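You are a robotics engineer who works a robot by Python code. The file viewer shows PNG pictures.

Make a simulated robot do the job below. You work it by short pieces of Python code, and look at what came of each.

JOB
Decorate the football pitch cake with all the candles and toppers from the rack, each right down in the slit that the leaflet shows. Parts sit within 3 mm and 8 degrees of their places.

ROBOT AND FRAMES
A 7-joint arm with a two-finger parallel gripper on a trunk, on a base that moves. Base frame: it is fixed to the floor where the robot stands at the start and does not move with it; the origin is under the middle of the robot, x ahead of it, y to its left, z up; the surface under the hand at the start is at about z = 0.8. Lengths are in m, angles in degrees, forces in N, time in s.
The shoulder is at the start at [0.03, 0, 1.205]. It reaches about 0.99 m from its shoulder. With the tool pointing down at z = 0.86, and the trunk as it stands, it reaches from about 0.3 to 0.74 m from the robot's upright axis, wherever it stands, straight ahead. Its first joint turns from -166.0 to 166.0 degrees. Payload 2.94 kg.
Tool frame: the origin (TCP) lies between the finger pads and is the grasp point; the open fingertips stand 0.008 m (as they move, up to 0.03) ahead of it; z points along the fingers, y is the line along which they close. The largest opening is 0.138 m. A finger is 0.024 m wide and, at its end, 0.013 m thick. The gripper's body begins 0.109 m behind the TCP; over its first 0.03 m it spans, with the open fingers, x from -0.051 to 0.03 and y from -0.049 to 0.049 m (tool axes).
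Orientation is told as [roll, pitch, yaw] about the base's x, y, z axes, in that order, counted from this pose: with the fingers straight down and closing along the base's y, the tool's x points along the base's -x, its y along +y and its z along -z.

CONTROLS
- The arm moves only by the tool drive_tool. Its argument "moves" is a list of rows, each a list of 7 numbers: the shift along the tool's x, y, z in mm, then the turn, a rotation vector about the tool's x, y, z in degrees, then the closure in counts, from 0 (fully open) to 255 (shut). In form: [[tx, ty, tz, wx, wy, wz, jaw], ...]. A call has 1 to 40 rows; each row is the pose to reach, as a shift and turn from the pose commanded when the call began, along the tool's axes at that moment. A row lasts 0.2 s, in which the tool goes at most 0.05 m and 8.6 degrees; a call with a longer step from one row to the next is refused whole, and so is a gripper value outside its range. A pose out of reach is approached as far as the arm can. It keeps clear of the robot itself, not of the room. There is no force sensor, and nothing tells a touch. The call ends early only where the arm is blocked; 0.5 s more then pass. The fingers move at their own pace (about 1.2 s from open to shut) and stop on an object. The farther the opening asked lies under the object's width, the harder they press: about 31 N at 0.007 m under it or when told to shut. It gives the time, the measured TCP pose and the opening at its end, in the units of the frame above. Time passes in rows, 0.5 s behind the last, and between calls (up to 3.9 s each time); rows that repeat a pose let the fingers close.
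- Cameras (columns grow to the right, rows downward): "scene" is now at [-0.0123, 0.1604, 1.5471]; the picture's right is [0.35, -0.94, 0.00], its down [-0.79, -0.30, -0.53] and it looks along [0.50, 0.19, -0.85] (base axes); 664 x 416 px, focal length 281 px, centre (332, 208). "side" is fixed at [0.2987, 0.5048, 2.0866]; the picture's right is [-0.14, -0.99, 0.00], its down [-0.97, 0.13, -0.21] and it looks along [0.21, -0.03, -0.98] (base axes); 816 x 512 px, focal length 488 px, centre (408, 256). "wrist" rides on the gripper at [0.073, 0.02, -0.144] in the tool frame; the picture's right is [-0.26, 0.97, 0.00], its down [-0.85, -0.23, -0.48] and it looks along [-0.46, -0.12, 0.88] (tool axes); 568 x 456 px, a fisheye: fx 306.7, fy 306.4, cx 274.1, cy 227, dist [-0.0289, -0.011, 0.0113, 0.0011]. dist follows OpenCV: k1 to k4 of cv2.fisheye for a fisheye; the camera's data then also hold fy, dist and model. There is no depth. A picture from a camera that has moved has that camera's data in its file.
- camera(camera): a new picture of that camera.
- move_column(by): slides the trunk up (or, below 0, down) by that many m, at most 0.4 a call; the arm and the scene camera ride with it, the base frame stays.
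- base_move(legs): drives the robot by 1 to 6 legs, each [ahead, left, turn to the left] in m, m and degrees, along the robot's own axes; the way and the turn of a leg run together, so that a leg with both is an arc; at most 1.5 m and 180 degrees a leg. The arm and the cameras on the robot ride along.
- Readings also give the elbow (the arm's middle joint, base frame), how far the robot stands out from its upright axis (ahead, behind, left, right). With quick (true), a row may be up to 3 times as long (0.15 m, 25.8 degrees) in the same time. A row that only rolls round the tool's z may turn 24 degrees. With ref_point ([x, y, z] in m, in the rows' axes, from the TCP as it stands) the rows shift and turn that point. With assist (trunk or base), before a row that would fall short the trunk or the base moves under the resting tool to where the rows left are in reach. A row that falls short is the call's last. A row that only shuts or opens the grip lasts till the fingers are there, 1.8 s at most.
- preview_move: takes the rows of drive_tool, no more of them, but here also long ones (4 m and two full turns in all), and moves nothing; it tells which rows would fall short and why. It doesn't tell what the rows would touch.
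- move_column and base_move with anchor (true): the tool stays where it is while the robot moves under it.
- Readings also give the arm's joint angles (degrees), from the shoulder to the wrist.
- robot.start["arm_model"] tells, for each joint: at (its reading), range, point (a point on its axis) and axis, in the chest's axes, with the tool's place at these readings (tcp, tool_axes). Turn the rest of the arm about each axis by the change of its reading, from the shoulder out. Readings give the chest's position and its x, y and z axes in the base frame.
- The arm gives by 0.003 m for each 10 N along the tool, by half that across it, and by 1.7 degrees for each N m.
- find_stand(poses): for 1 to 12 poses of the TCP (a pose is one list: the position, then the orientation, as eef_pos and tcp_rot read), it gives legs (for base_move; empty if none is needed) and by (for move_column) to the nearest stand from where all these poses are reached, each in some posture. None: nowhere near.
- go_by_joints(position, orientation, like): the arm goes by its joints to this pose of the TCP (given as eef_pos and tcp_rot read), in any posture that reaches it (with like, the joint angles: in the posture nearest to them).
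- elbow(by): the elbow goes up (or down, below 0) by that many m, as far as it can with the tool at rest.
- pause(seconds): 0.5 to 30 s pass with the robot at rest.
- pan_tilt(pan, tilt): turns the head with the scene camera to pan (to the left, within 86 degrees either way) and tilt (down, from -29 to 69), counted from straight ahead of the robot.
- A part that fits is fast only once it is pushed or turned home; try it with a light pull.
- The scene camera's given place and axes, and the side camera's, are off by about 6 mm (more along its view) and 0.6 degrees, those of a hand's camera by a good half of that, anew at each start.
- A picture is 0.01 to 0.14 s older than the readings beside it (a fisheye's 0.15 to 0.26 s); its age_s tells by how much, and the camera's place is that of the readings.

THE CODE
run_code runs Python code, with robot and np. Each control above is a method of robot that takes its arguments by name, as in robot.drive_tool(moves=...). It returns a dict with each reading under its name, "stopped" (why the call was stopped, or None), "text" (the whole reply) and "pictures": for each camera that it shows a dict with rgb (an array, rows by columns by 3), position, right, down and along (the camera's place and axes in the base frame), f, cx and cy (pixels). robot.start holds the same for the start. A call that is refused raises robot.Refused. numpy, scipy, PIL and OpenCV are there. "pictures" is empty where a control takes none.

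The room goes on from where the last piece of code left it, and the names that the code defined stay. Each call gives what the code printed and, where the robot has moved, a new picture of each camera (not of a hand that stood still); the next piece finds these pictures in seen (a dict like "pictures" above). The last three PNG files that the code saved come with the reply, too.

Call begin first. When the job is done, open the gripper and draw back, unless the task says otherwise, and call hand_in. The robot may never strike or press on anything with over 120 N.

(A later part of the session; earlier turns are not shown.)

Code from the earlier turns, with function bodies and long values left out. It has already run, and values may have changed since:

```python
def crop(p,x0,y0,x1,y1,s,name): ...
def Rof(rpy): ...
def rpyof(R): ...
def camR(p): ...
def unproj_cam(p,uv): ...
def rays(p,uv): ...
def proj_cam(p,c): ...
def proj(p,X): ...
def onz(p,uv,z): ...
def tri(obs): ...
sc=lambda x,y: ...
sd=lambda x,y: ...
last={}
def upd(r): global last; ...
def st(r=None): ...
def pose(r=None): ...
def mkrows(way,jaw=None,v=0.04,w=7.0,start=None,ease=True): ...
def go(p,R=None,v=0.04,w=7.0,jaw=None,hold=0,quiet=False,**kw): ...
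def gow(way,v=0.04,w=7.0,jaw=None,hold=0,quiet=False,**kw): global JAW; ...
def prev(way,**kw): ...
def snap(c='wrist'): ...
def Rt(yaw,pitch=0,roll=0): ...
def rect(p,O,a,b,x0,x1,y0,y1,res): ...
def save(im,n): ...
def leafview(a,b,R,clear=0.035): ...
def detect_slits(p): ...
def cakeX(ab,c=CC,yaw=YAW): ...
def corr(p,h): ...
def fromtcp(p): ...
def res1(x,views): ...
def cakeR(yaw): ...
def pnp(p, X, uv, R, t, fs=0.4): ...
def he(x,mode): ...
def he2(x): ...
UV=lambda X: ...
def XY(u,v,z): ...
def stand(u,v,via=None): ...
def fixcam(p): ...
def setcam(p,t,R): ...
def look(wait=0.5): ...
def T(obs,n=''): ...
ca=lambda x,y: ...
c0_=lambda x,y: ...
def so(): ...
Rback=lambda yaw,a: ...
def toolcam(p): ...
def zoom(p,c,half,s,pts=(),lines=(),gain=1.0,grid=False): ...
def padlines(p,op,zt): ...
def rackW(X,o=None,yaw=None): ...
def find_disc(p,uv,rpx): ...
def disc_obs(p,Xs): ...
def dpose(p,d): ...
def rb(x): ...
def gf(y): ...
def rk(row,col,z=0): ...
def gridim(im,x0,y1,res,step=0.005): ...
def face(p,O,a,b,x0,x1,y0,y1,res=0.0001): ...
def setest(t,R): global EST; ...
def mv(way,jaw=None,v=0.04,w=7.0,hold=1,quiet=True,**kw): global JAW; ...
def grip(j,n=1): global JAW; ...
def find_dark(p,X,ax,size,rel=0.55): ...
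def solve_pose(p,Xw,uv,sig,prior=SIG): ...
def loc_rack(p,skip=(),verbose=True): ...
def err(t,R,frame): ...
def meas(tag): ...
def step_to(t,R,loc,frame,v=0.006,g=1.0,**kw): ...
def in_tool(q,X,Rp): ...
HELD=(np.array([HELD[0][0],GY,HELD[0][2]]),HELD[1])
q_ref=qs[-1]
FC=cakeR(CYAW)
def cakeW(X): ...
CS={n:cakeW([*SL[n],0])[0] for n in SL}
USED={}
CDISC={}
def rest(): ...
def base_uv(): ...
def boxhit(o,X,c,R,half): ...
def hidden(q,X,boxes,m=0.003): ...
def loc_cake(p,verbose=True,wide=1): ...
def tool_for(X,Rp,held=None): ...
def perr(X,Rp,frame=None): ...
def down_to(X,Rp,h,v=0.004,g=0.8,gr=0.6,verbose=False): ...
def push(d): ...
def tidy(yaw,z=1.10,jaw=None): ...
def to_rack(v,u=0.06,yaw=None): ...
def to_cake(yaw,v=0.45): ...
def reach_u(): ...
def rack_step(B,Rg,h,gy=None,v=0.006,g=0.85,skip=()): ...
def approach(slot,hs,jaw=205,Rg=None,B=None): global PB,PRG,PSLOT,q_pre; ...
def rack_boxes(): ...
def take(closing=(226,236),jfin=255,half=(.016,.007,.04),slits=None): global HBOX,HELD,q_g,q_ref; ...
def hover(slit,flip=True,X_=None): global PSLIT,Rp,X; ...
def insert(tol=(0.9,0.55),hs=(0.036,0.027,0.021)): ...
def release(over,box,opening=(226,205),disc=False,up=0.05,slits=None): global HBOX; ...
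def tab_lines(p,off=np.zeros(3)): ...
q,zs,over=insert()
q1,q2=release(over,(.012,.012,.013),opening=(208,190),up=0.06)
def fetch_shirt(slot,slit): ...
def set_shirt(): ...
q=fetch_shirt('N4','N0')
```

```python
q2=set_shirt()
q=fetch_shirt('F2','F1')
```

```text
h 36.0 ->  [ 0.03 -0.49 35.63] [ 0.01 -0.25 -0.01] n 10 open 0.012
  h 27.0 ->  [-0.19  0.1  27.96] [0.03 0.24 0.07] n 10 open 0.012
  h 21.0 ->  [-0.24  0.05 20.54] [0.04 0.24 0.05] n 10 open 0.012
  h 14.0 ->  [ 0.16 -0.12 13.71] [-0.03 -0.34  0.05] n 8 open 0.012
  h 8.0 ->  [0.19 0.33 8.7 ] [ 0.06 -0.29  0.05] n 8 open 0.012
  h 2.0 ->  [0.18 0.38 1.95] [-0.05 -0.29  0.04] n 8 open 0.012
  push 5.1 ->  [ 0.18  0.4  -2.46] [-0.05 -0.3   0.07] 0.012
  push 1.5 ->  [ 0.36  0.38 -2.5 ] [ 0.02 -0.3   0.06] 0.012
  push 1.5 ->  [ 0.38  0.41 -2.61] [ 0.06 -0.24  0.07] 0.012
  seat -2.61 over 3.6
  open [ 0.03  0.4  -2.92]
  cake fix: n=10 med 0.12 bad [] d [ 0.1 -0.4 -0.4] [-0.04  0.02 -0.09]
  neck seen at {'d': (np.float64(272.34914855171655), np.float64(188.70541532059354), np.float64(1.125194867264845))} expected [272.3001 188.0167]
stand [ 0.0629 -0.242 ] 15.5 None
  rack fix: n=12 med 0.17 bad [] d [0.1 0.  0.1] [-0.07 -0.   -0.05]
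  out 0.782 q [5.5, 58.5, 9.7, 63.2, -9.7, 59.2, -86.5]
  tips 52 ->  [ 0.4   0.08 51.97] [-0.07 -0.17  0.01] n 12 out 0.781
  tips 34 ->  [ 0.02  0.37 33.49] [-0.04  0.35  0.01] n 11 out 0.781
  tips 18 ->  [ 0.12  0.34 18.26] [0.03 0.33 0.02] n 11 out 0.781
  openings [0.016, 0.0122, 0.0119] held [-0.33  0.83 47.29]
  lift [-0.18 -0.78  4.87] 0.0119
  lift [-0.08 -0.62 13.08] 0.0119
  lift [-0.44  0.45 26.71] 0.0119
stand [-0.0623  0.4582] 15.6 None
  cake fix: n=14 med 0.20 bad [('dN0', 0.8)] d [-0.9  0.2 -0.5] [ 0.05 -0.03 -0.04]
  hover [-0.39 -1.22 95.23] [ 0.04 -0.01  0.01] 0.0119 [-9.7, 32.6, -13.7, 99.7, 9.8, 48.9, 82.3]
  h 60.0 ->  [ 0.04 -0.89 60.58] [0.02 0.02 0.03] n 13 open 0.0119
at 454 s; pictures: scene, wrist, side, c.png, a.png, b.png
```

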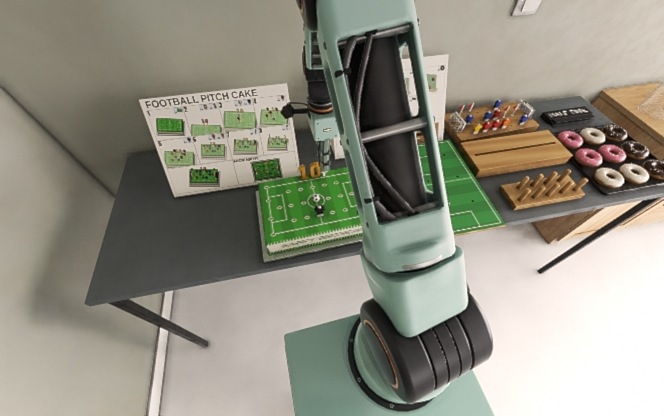

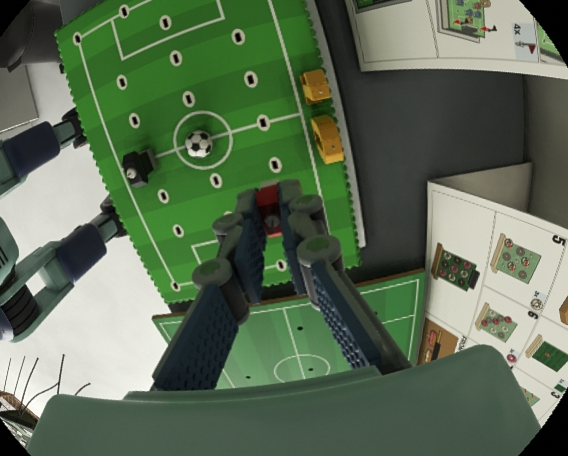

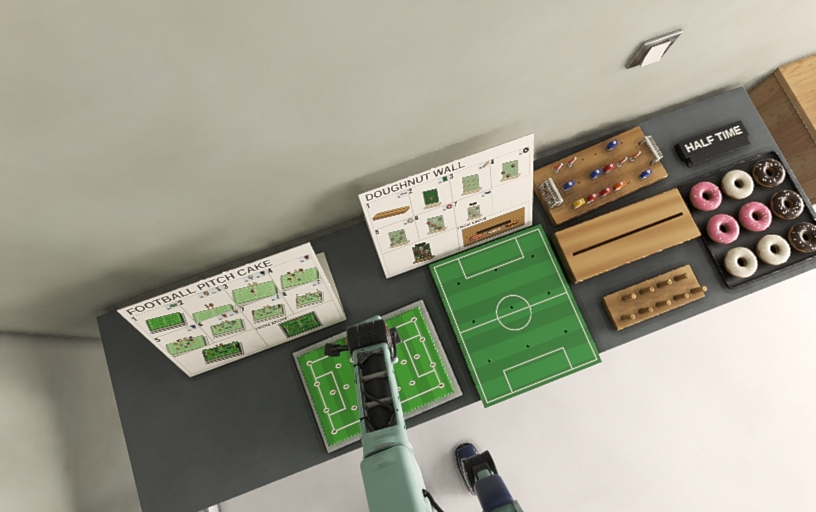

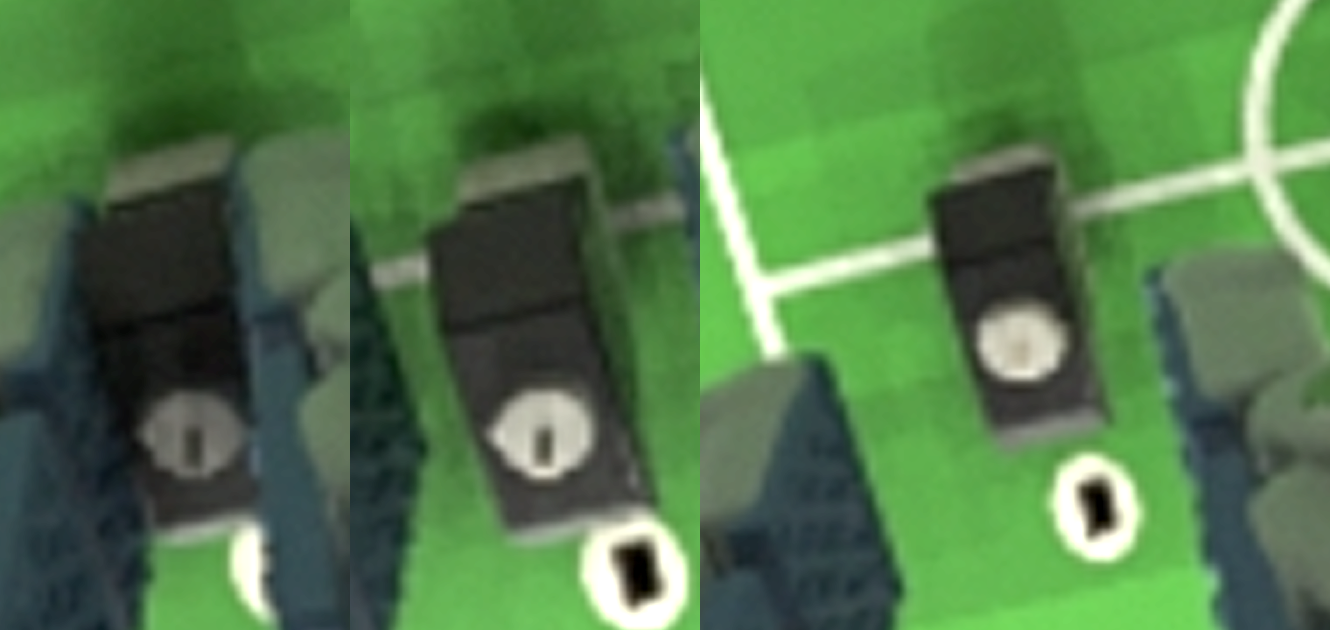

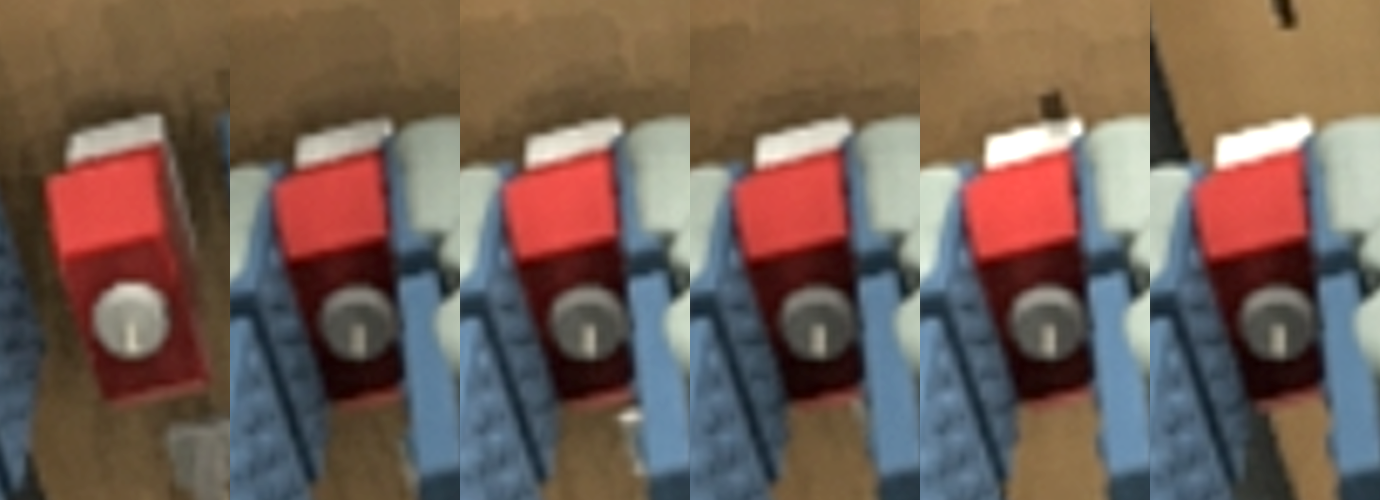

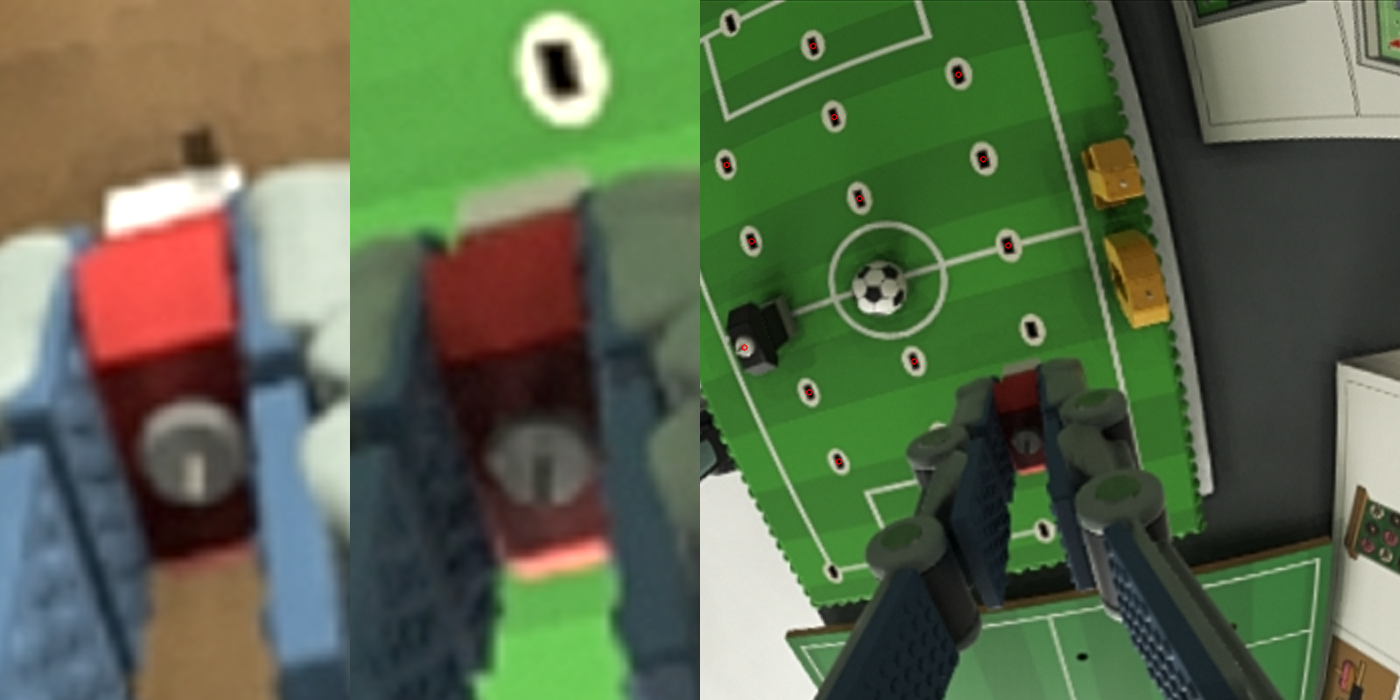

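```python
def set_shirt():
    q,zs,over=insert()
    assert -4<zs<-0.5,zs
    q1,q2=release(over,(.015,.007,.023),disc=True,opening=(226,215),up=0.055)
    save(np.hstack([zoom(q,(270,205),(25,45),7,gain=1.6),zoom(q1,(270,205),(25,45),7,gain=1.6),zoom(q2,(272,185),(45,45),7,gain=1.6)]),'c.png')
    return q2
q2=set_shirt()
q=fetch_shirt('M3','M-1')
```

```text
h 36.0 ->  [ 0.25  0.2  35.9 ] [ 0.   -0.04  0.02] n 13 open 0.0119
  h 27.0 ->  [ 0.36  0.27 27.42] [ 0.04 -0.04  0.01] n 13 open 0.0119
  h 21.0 ->  [-0.12  0.44 21.11] [ 0.01 -0.05  0.05] n 13 open 0.0119
  h 14.0 ->  [-0.03 -0.07 13.77] [ 0.05 -0.    0.02] n 13 open 0.0119
  h 8.0 ->  [-0.06 -0.33  8.3 ] [ 0.02 -0.03  0.05] n 12 open 0.0119
  h 2.0 ->  [-0.67 -0.04  1.31] [ 0.01 -0.05 -0.  ] n 11 open 0.0119
  push 4.5 ->  [-0.67 -0.18 -2.17] [-0.01 -0.05  0.03] 0.0119
  push 1.5 ->  [-0.51 -0.72 -2.21] [-0.01 -0.06  0.01] 0.0119
  seat -2.21 over 2.5
  open [-0.49 -0.54 -2.81]
  cake fix: n=12 med 0.17 bad [('dN0', 1.0)] d [-1.   0.2 -0.3] [ 0.04 -0.04 -0.03]
  neck seen at {'d': (np.float64(272.138402752421), np.float64(184.90666865521194), np.float64(1.0510125940393138))} expected [273.741  184.5739]
stand [ 0.0497 -0.286 ] 15.5 None
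  rack fix: n=11 med 0.20 bad [] d [0.4 0.9 0.2] [-0.07  0.03  0.01]
  out 0.727 q [7.1, 51.9, 10.5, 76.7, -10.3, 52.5, -84.9]
  tips 52 ->  [ 0.74 -0.15 52.32] [ 0.05 -0.13  0.09] n 10 out 0.726
  tips 34 ->  [ 0.27  0.01 34.13] [ 0.05 -0.16  0.08] n 10 out 0.727
  tips 18 ->  [ 0.08  0.01 17.93] [ 0.04 -0.12  0.08] n 10 out 0.727
  openings [0.016, 0.0119, 0.0119] held [-0.15  0.64 46.9 ]
  lift [0.   0.08 4.75] 0.0119
  lift [-0.81 -0.02 13.51] 0.0119
  lift [-0.04 -0.15 26.73] 0.0119
stand [-0.0633  0.4715] 15.6 None
  cake fix: n=10 med 0.14 bad [] d [-0.5 -0.5 -0.7] [-0.05 -0.    0.07]
  hover [ 1.19  0.41 94.41] [ 0.09  0.08 -0.14] 0.0119 [-16.5, 26.2, -11.2, 110.3, 7.4, 44.0, 91.5]
  h 60.0 ->  [ 1.05 -0.79 60.41] [ 0.07  0.06 -0.15] n 10 open 0.0119
at 520 s; pictures: scene, wrist, side, c.png, a.png, b.png
```

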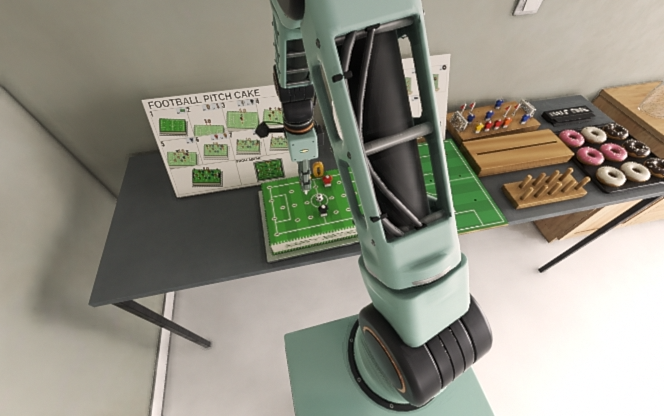

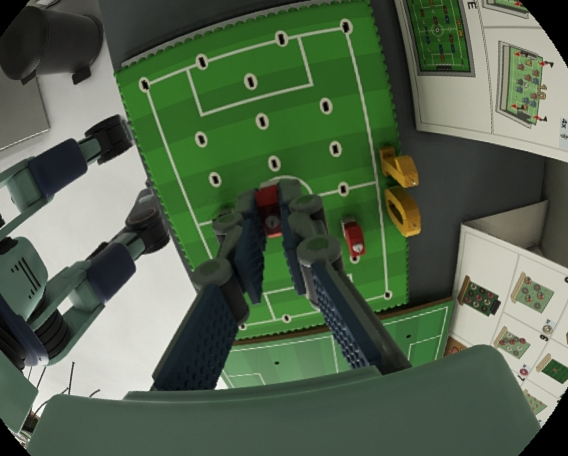

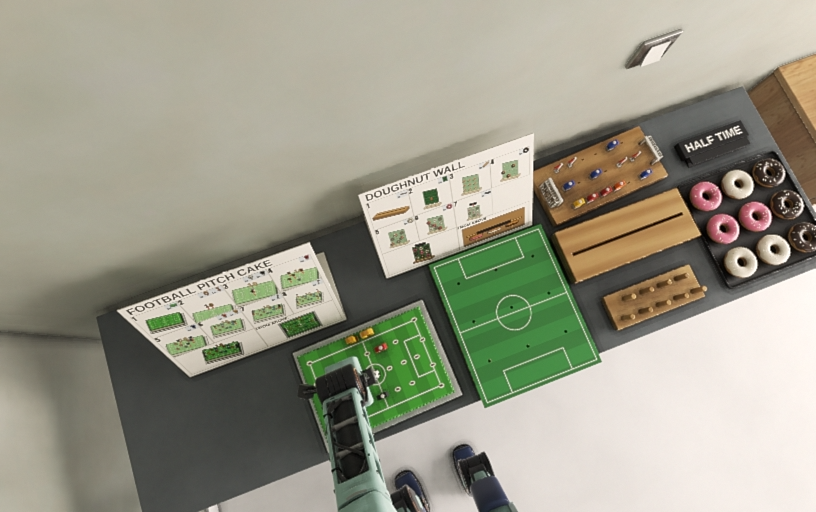

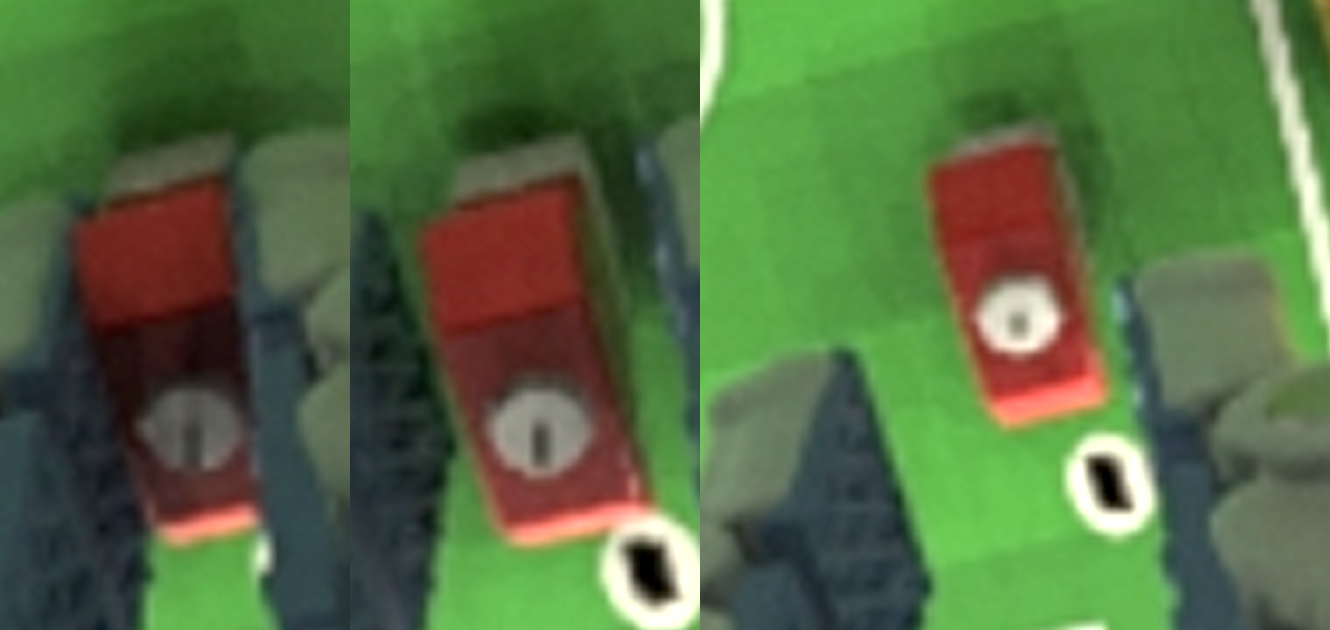

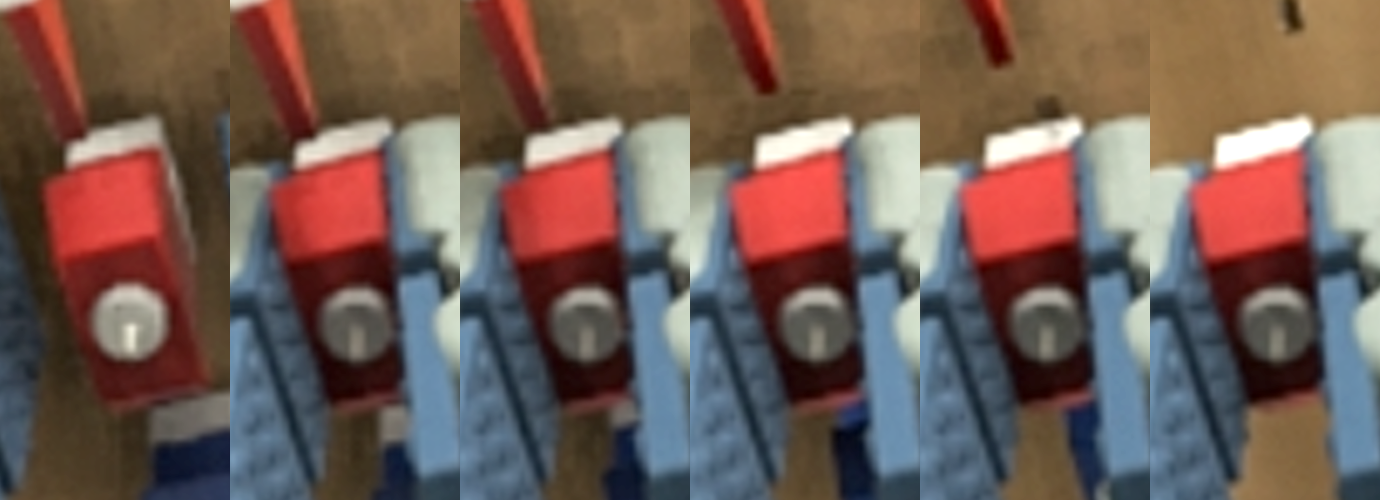

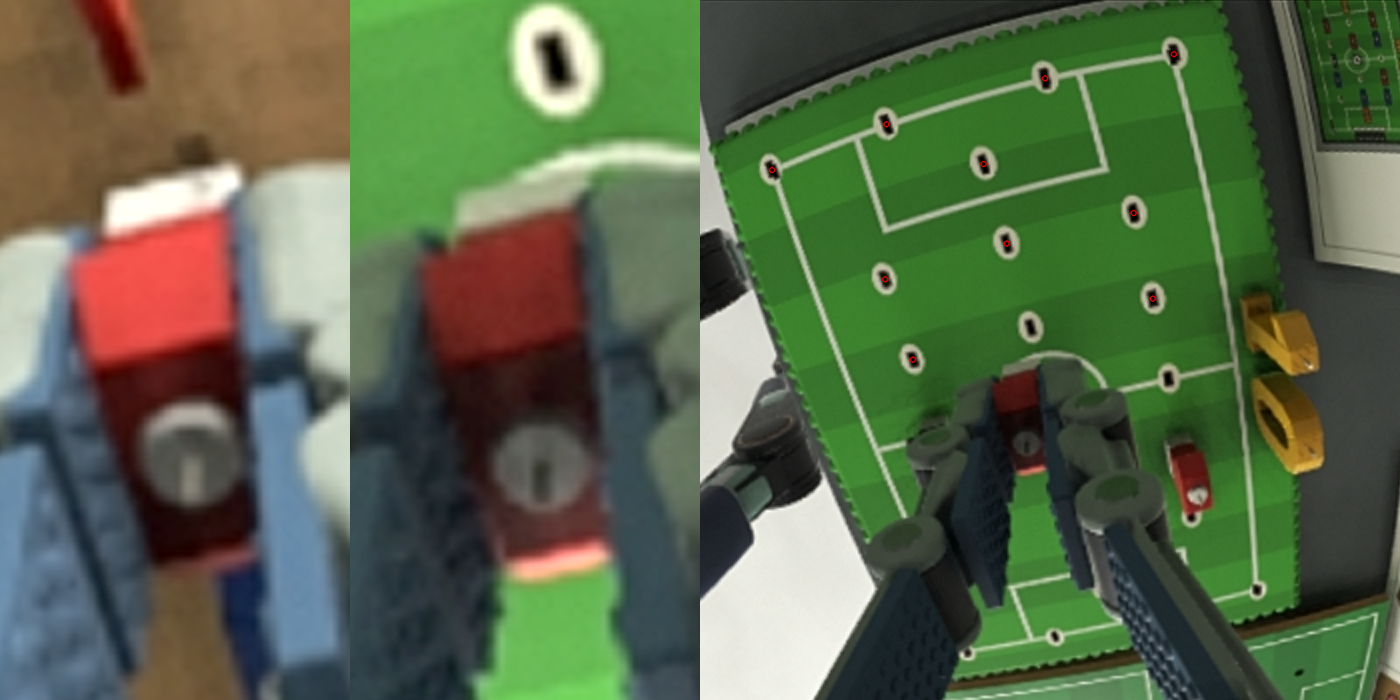

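```python
def refine_discs(q,names_=None):
    for n in (names_ or list(CDISC)):
        if hidden(q,CDISC[n],[b for m,b in USED.items() if m!=n]): continue
        f=disc_obs(q,{'d':CDISC[n]})
        if f:
            Xn=onz(q,f['d'][:2],CDISC[n][2])[0]; CDISC[n]=Xn; print('  neck',n,(FC.T@(Xn-CS[n])*1000).round(1))
CDISC.pop('N0'); CDISC['F1']=onz(q2,(272.14,184.91),CDISC['F1'][2])[0]
_set=set_shirt
def set_shirt():
    q2=_set(); refine_discs(q2,[PSLIT]); return q2
q2=set_shirt()
q=fetch_shirt('N2','F-2')
```

```text
h 36.0 ->  [-0.53 -0.55 35.98] [0.09 0.09 0.35] n 10 open 0.0119
  h 27.0 ->  [-0.09  0.04 26.65] [-0.07 -0.18 -0.02] n 10 open 0.0119
  h 21.0 ->  [-0.08  0.03 21.46] [-0.11 -0.17 -0.02] n 10 open 0.0119
  h 14.0 ->  [ 0.26  0.09 14.06] [-0.08 -0.17 -0.02] n 10 open 0.0119
  h 8.0 ->  [ 0.19 -0.13  8.19] [-0.09 -0.22 -0.01] n 10 open 0.0119
  h 2.0 ->  [ 0.12 -0.04  1.88] [-0.07 -0.18 -0.05] n 9 open 0.0119
  push 5.1 ->  [ 0.26 -0.18 -2.58] [-0.07 -0.21 -0.09] 0.0119
  push 1.5 ->  [ 0.46 -0.22 -2.56] [-0.07 -0.2  -0.14] 0.0119
  push 1.5 ->  [ 0.69 -0.11 -2.49] [ 0.05 -0.24 -0.15] 0.0119
  seat -2.49 over 3.7
  open [-0.05  0.34 -2.66]
  cake fix: n=10 med 0.14 bad [] d [ 0.7 -1.2 -0.4] [-0.07 -0.02 -0.06]
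  neck seen at {'d': (np.float64(271.39947185694564), np.float64(184.3521802656801), np.float64(1.1060774543594882))} expected [272.2285 183.7154]
  neck M-1 [ 0.3 -0.7 37.8]
stand [ 0.0297 -0.2549] 15.4 None
  rack fix: n=12 med 0.14 bad [] d [0.9 0.2 0.8] [-0.13  0.04  0.02]
  out 0.672 q [7.4, 47.1, 11.2, 86.6, -11.3, 47.5, -83.3]
  tips 52 ->  [-0.28  0.67 51.73] [-0.12 -0.12  0.15] n 11 out 0.673
  tips 34 ->  [-0.16  0.45 33.9 ] [ 0.32 -0.38 -0.34] n 11 out 0.671
  tips 18 ->  [-0.39 -0.62 18.15] [ 0.06  0.28 -0.34] n 12 out 0.671
  tips 23 ->  [ 0.07  0.31 22.64] [0.01 0.27 0.17] n 12 out 0.672
  tips 18 ->  [ 0.14  0.43 18.61] [-0.14 -0.22  0.16] n 12 out 0.673
  openings [0.0159, 0.0121, 0.0121] held [-0.26  0.86 47.51]
  lift [-0.07 -0.25  4.65] 0.0121
  lift [-0.1   0.12 14.37] 0.0121
  lift [-0.03  0.06 26.04] 0.0121
stand [-0.0688  0.4741] 15.5 None
  cake fix: n=8 med 0.08 bad [] d [-0.1 -0.3 -0.4] [-0.02 -0.02 -0.11]
  hover [ 1.57 -0.18 93.6 ] [-0.12 -0.15  0.17] 0.0121 [-17.7, 33.6, -10.5, 97.4, 7.7, 49.7, 94.2]
  h 60.0 ->  [-0.48 -0.26 60.2 ] [-0.11  0.3  -0.3 ] n 8 open 0.0121
at 591 s; pictures: scene, wrist, side, c.png, a.png, b.png
```

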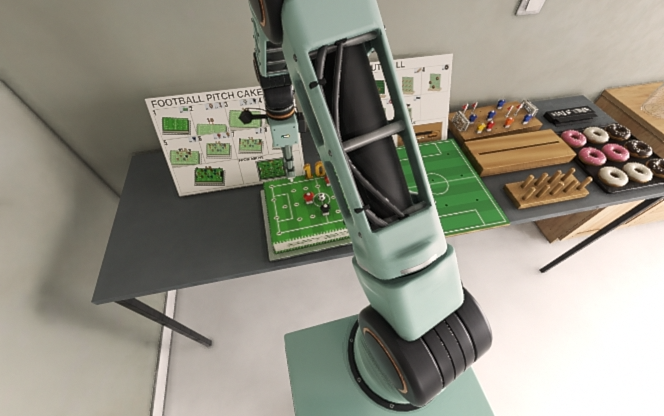

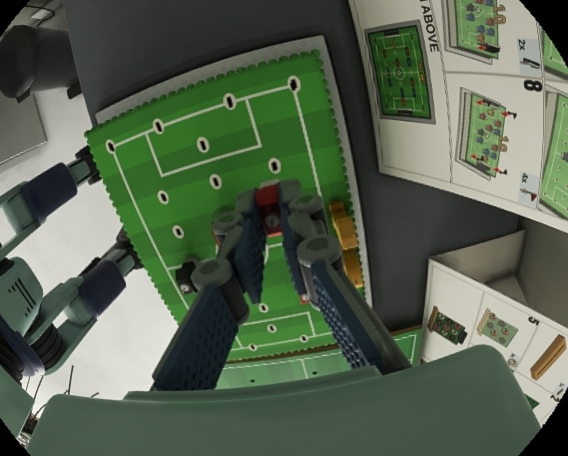

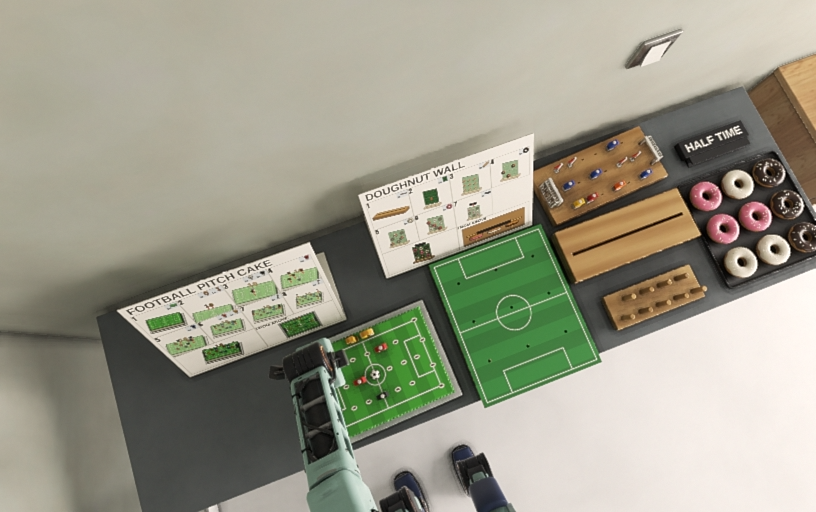

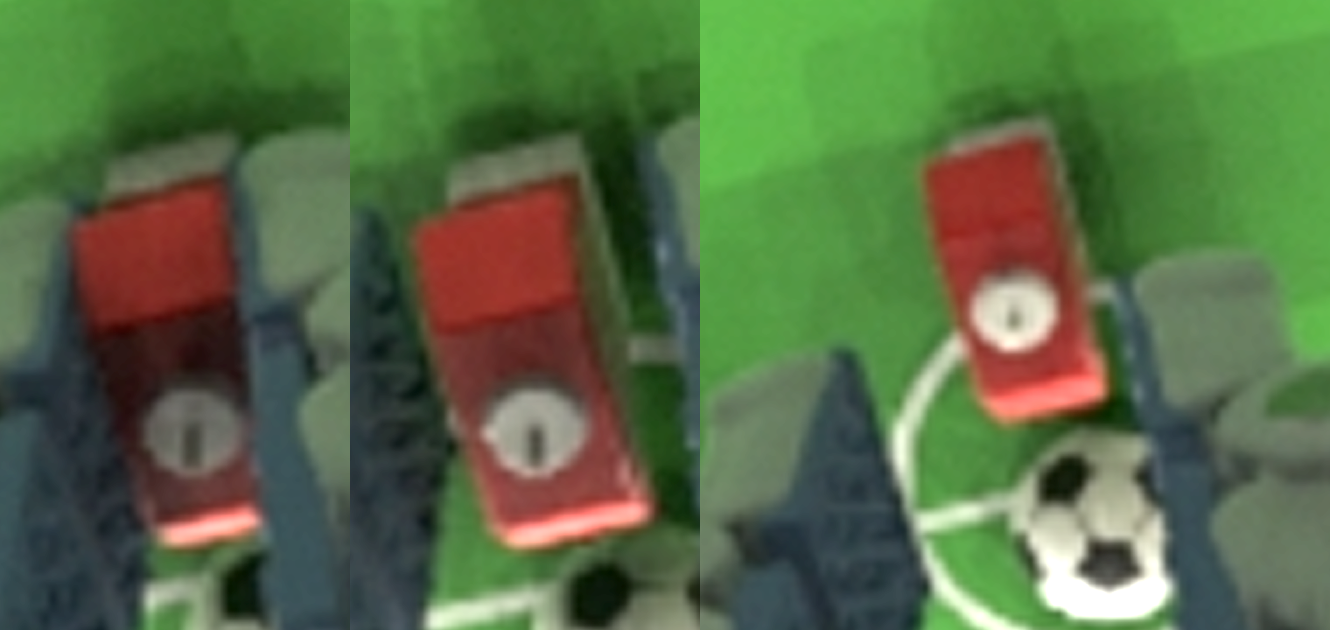

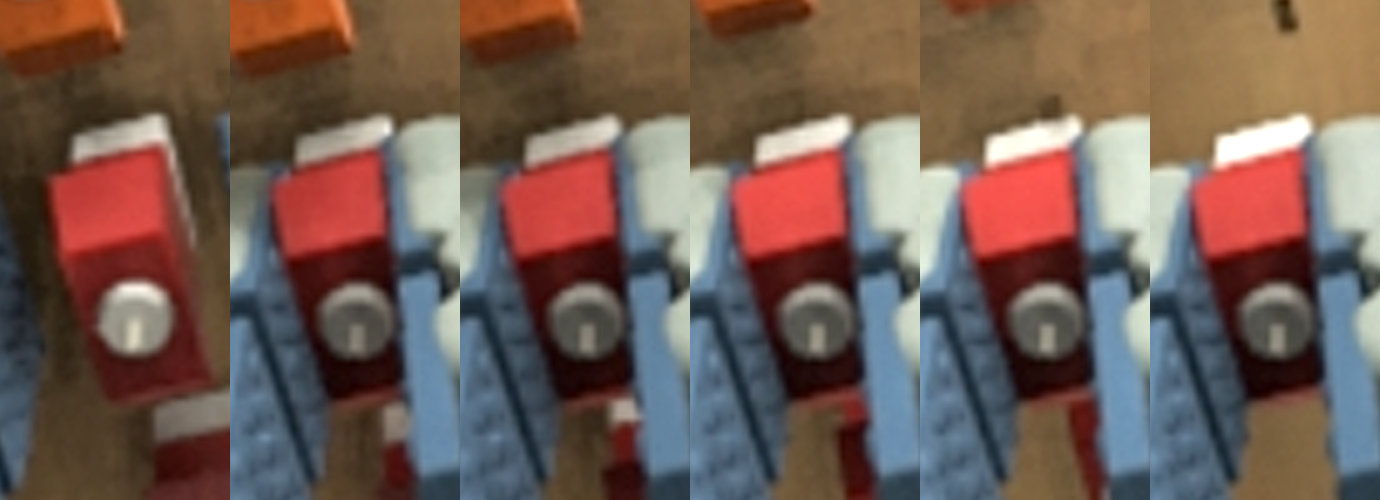

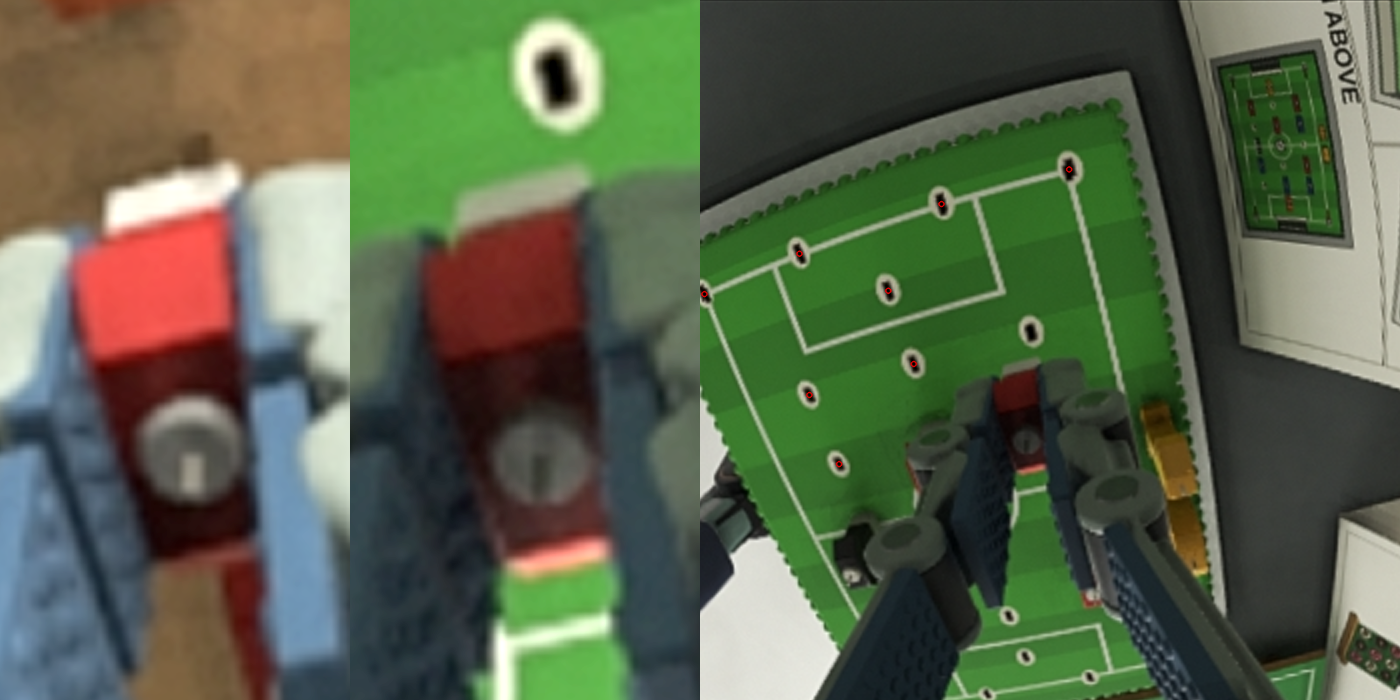

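```python
q2=set_shirt()
q=fetch_shirt('N1','N-2')
```

```text
h 36.0 ->  [ 0.69  0.17 36.48] [ 0.02 -0.03  0.19] n 8 open 0.0121
  h 27.0 ->  [-0.4  -0.36 26.98] [ 0.05 -0.04  0.17] n 8 open 0.0121
  h 21.0 ->  [-0.45 -0.38 20.84] [ 0.06 -0.04 -0.32] n 8 open 0.0121
  h 14.0 ->  [-0.25  0.39 14.59] [ 0.09 -0.06 -0.32] n 8 open 0.0121
  h 8.0 ->  [0.46 0.   7.75] [-0.02 -0.09  0.16] n 8 open 0.0121
  h 2.0 ->  [ 0.52 -0.12  2.3 ] [0.   0.   0.16] n 7 open 0.0121
  push 5.5 ->  [ 0.49 -0.05 -2.68] [-0.05 -0.05  0.15] 0.0121
  push 1.5 ->  [ 0.49 -0.27 -2.73] [-0.07  0.01  0.12] 0.0121
  push 1.5 ->  [ 0.64 -0.48 -2.88] [-0.1   0.02  0.12] 0.0121
  seat -2.88 over 3.6
!! off [-0.3 -3.   3.4] None
  open [ 0.33  0.01 -3.19]
  cake fix: n=7 med 0.08 bad [] d [ 0.4 -0.9  0.2] [-0.04 -0.02 -0.06]
  neck seen at {'d': (np.float64(272.35519792655543), np.float64(185.4000723294607), np.float64(0.9720235959104415))} expected [272.8934 184.265 ]
  neck F-2 [ 0.7 -0.6 37.8]
stand [ 0.0369 -0.2478] 16.0 None
  rack fix: n=12 med 0.16 bad [] d [ 0.9 -1.1  0.4] [-0.12  0.04 -0.05]
  out 0.667 q [4.1, 45.8, 11.0, 89.2, -11.0, 46.2, -79.2]
  tips 52 ->  [-0.2   0.74 52.27] [-0.16  0.26 -0.17] n 12 out 0.668
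  tips 34 ->  [-0.21  0.34 33.57] [0.25 0.1  0.32] n 11 out 0.667
  tips 18 ->  [ 0.72  0.01 18.57] [ 0.13 -0.22 -0.  ] n 11 out 0.667
  openings [0.016, 0.0127, 0.012] held [-0.79  0.56 47.68]
  lift [-0.68  0.05  4.3 ] 0.012
  lift [ 0.33 -0.32 14.34] 0.012
  lift [ 0.09  0.62 25.63] 0.012
stand [-0.0598  0.4731] 16.1 None
  cake fix: n=9 med 0.15 bad [] d [-0.3 -0.3 -0.9] [-0.06 -0.01 -0.16]
  hover [ 1.81  1.45 95.16] [-0.04  0.01 -0.02] 0.012 [-20.7, 20.1, -9.7, 119.9, 5.6, 40.6, 98.2]
  h 60.0 ->  [-0.08 -0.51 60.06] [-0.05  0.01 -0.03] n 9 open 0.012
at 659 s; pictures: scene, wrist, side, c.png, a.png, b.png
```

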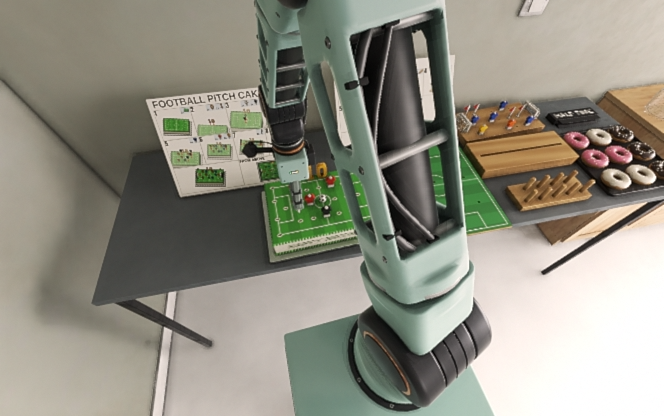

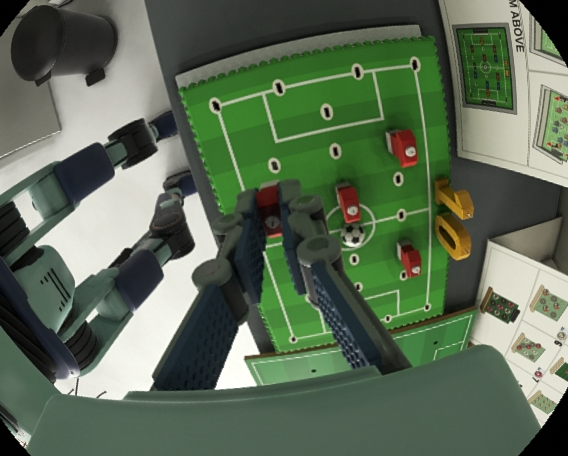

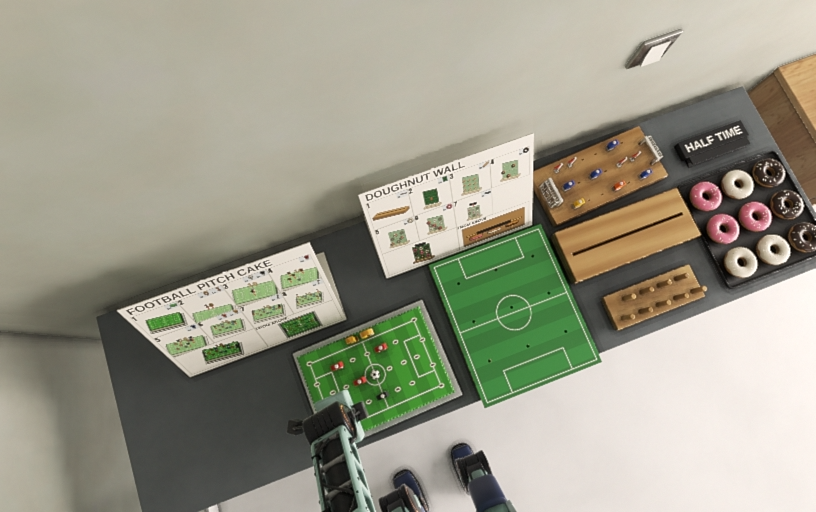

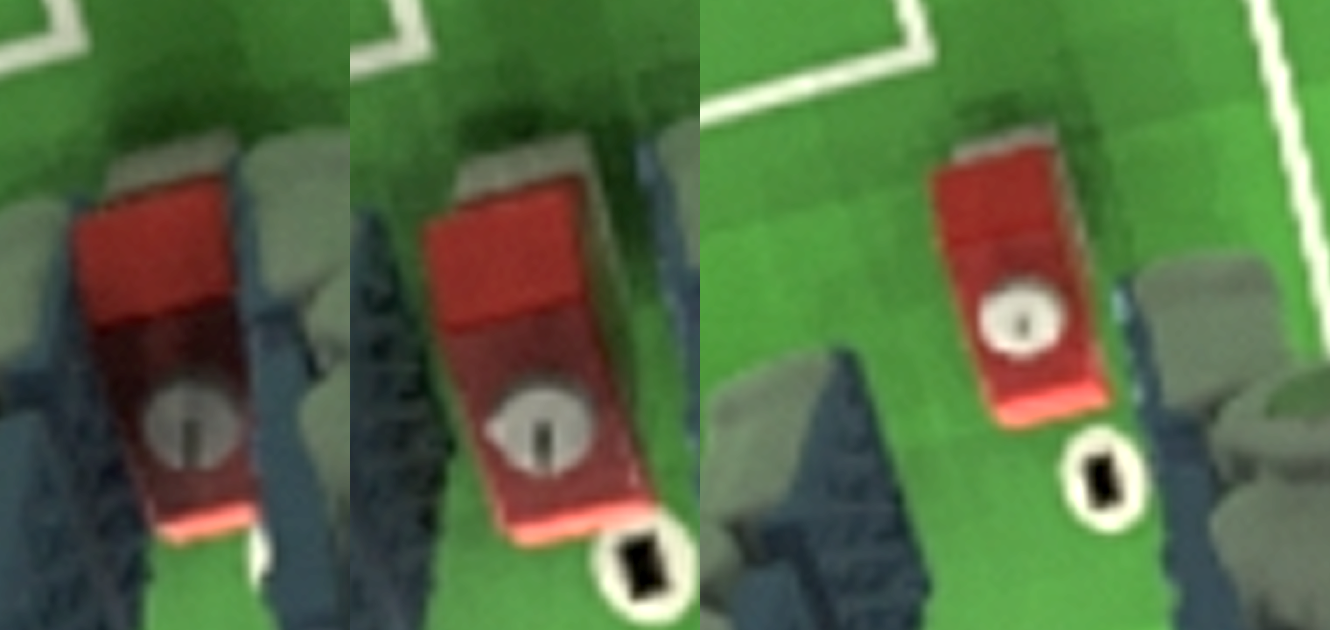

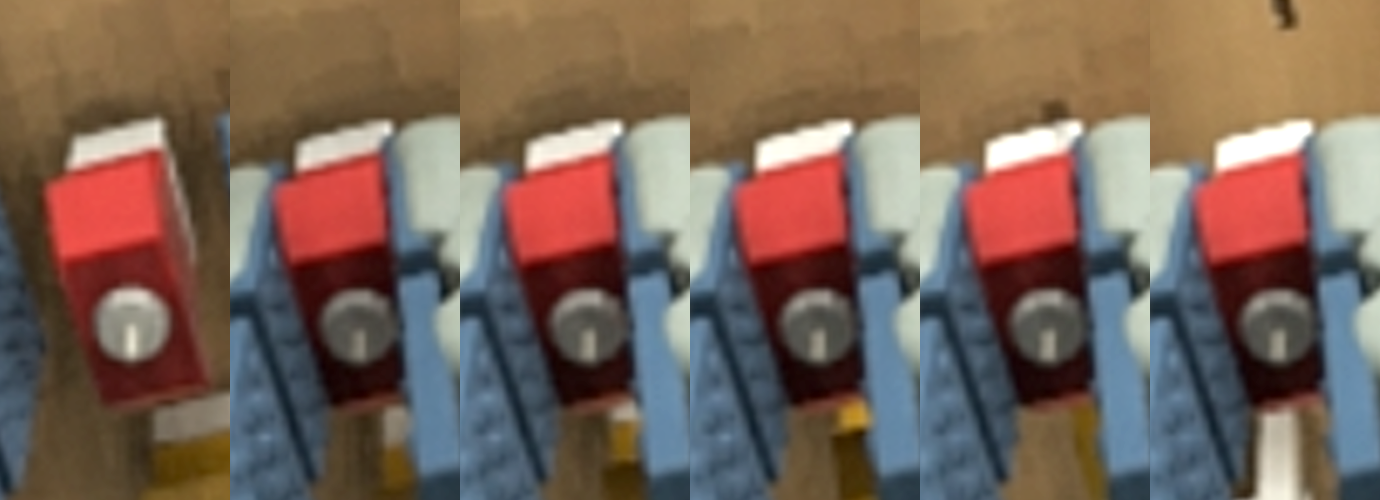

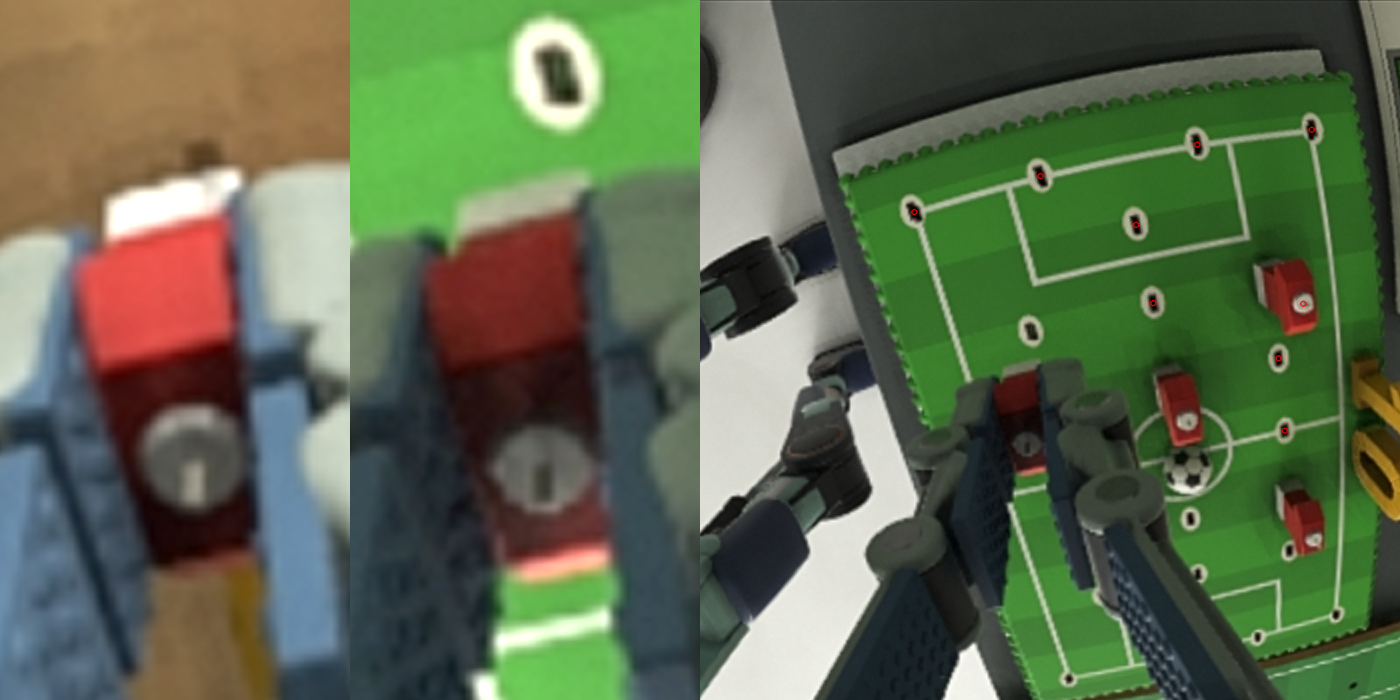

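```python
q2=set_shirt()
def fetch_shirt(slot,slit):
    B=rackW(rk(slot[0],int(slot[1])))[0]
    to_rack(UV(B)[1],u={'N':0.03,'M':0.05,'F':0.06}[slot[0]])
    if slot[0]=='F': upd(robot.elbow(by=0.02)); rest(); print(last['joint angles'])
    q=approach(slot,[0.052,0.034,0.018])
    take(); assert 0.0105<last['opening']<0.013
    return hover(slit)
q=fetch_shirt('F4','F2')
```

```text
h 36.0 ->  [-0.4   0.19 35.88] [-0.05  0.06  0.01] n 8 open 0.012
  h 27.0 ->  [ 0.13  0.15 27.29] [-0.04  0.02 -0.  ] n 8 open 0.012
  h 21.0 ->  [ 0.16  0.03 21.02] [-0.04  0.05  0.02] n 8 open 0.012
  h 14.0 ->  [ 0.12  0.01 14.11] [-0.06  0.06 -0.01] n 8 open 0.012
  h 8.0 ->  [0.57 0.5  8.06] [-0.09 -0.17  0.  ] n 8 open 0.012
  h 2.0 ->  [0.55 0.43 1.6 ] [ 0.2  -0.24 -0.04] n 8 open 0.012
  push 4.8 ->  [ 0.52  0.42 -2.56] [ 0.27 -0.39 -0.08] 0.012
  push 1.5 ->  [ 0.54  0.44 -2.84] [ 0.25 -0.38 -0.07] 0.012
  push 1.5 ->  [ 0.62  0.49 -3.13] [ 0.15 -0.15 -0.03] 0.012
  seat -3.13 over 3.1
  open [ 0.59  0.33 -3.33]
  cake fix: n=9 med 0.10 bad [('dF-2', 1.2)] d [ 1.7 -2.2 -0.1] [-0.14 -0.05 -0.14]
  neck seen at {'d': (np.float64(272.4335085113675), np.float64(184.5239346509768), np.float64(1.0442123297842596))} expected [272.6076 183.5554]
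  neck N-2 [ 0.7 -0.3 37.8]
stand [ 0.0628 -0.327 ] 16.1 None
[12.7, 17.5, 14.0, 106.8, -4.9, 56.3, -87.3]
  rack fix: n=10 med 0.15 bad [] d [ 0.   0.  -0.2] [0.   0.03 0.04]
  out 0.785 q [6.5, 59.2, 11.1, 61.9, -10.9, 59.9, -85.9]
  tips 52 ->  [-0.49  0.18 51.75] [-0.   -0.03  0.07] n 10 out 0.785
  tips 34 ->  [ 1.01 -0.04 34.15] [0.03 0.   0.1 ] n 10 out 0.785
  tips 18 ->  [-0.63 -0.14 17.99] [-0.06  0.02  0.16] n 10 out 0.785
  openings [0.016, 0.0118, 0.0118] held [ 0.34  0.35 46.51]
  lift [0.05 0.11 4.71] 0.0118
  lift [-0.29 -0.52 14.62] 0.0118
  lift [-0.02 -0.05 25.98] 0.0118
stand [-0.0587  0.4171] 15.5 None
  cake fix: n=13 med 0.18 bad [('dF1', 1.2), ('dM-1', 1.0)] d [ 0.1 -0.4 -0.2] [-0.01 -0.07 -0.08]
  hover [ 0.53  1.36 94.92] [ 0.05  0.09 -0.01] 0.0118 [-8.8, 32.2, -13.0, 100.3, 9.3, 48.4, 82.5]
  h 60.0 ->  [-0.06 -0.   60.97] [ 0.05  0.07 -0.  ] n 12 open 0.0118
at 729 s; pictures: scene, wrist, side, c.png, a.png, b.png
```

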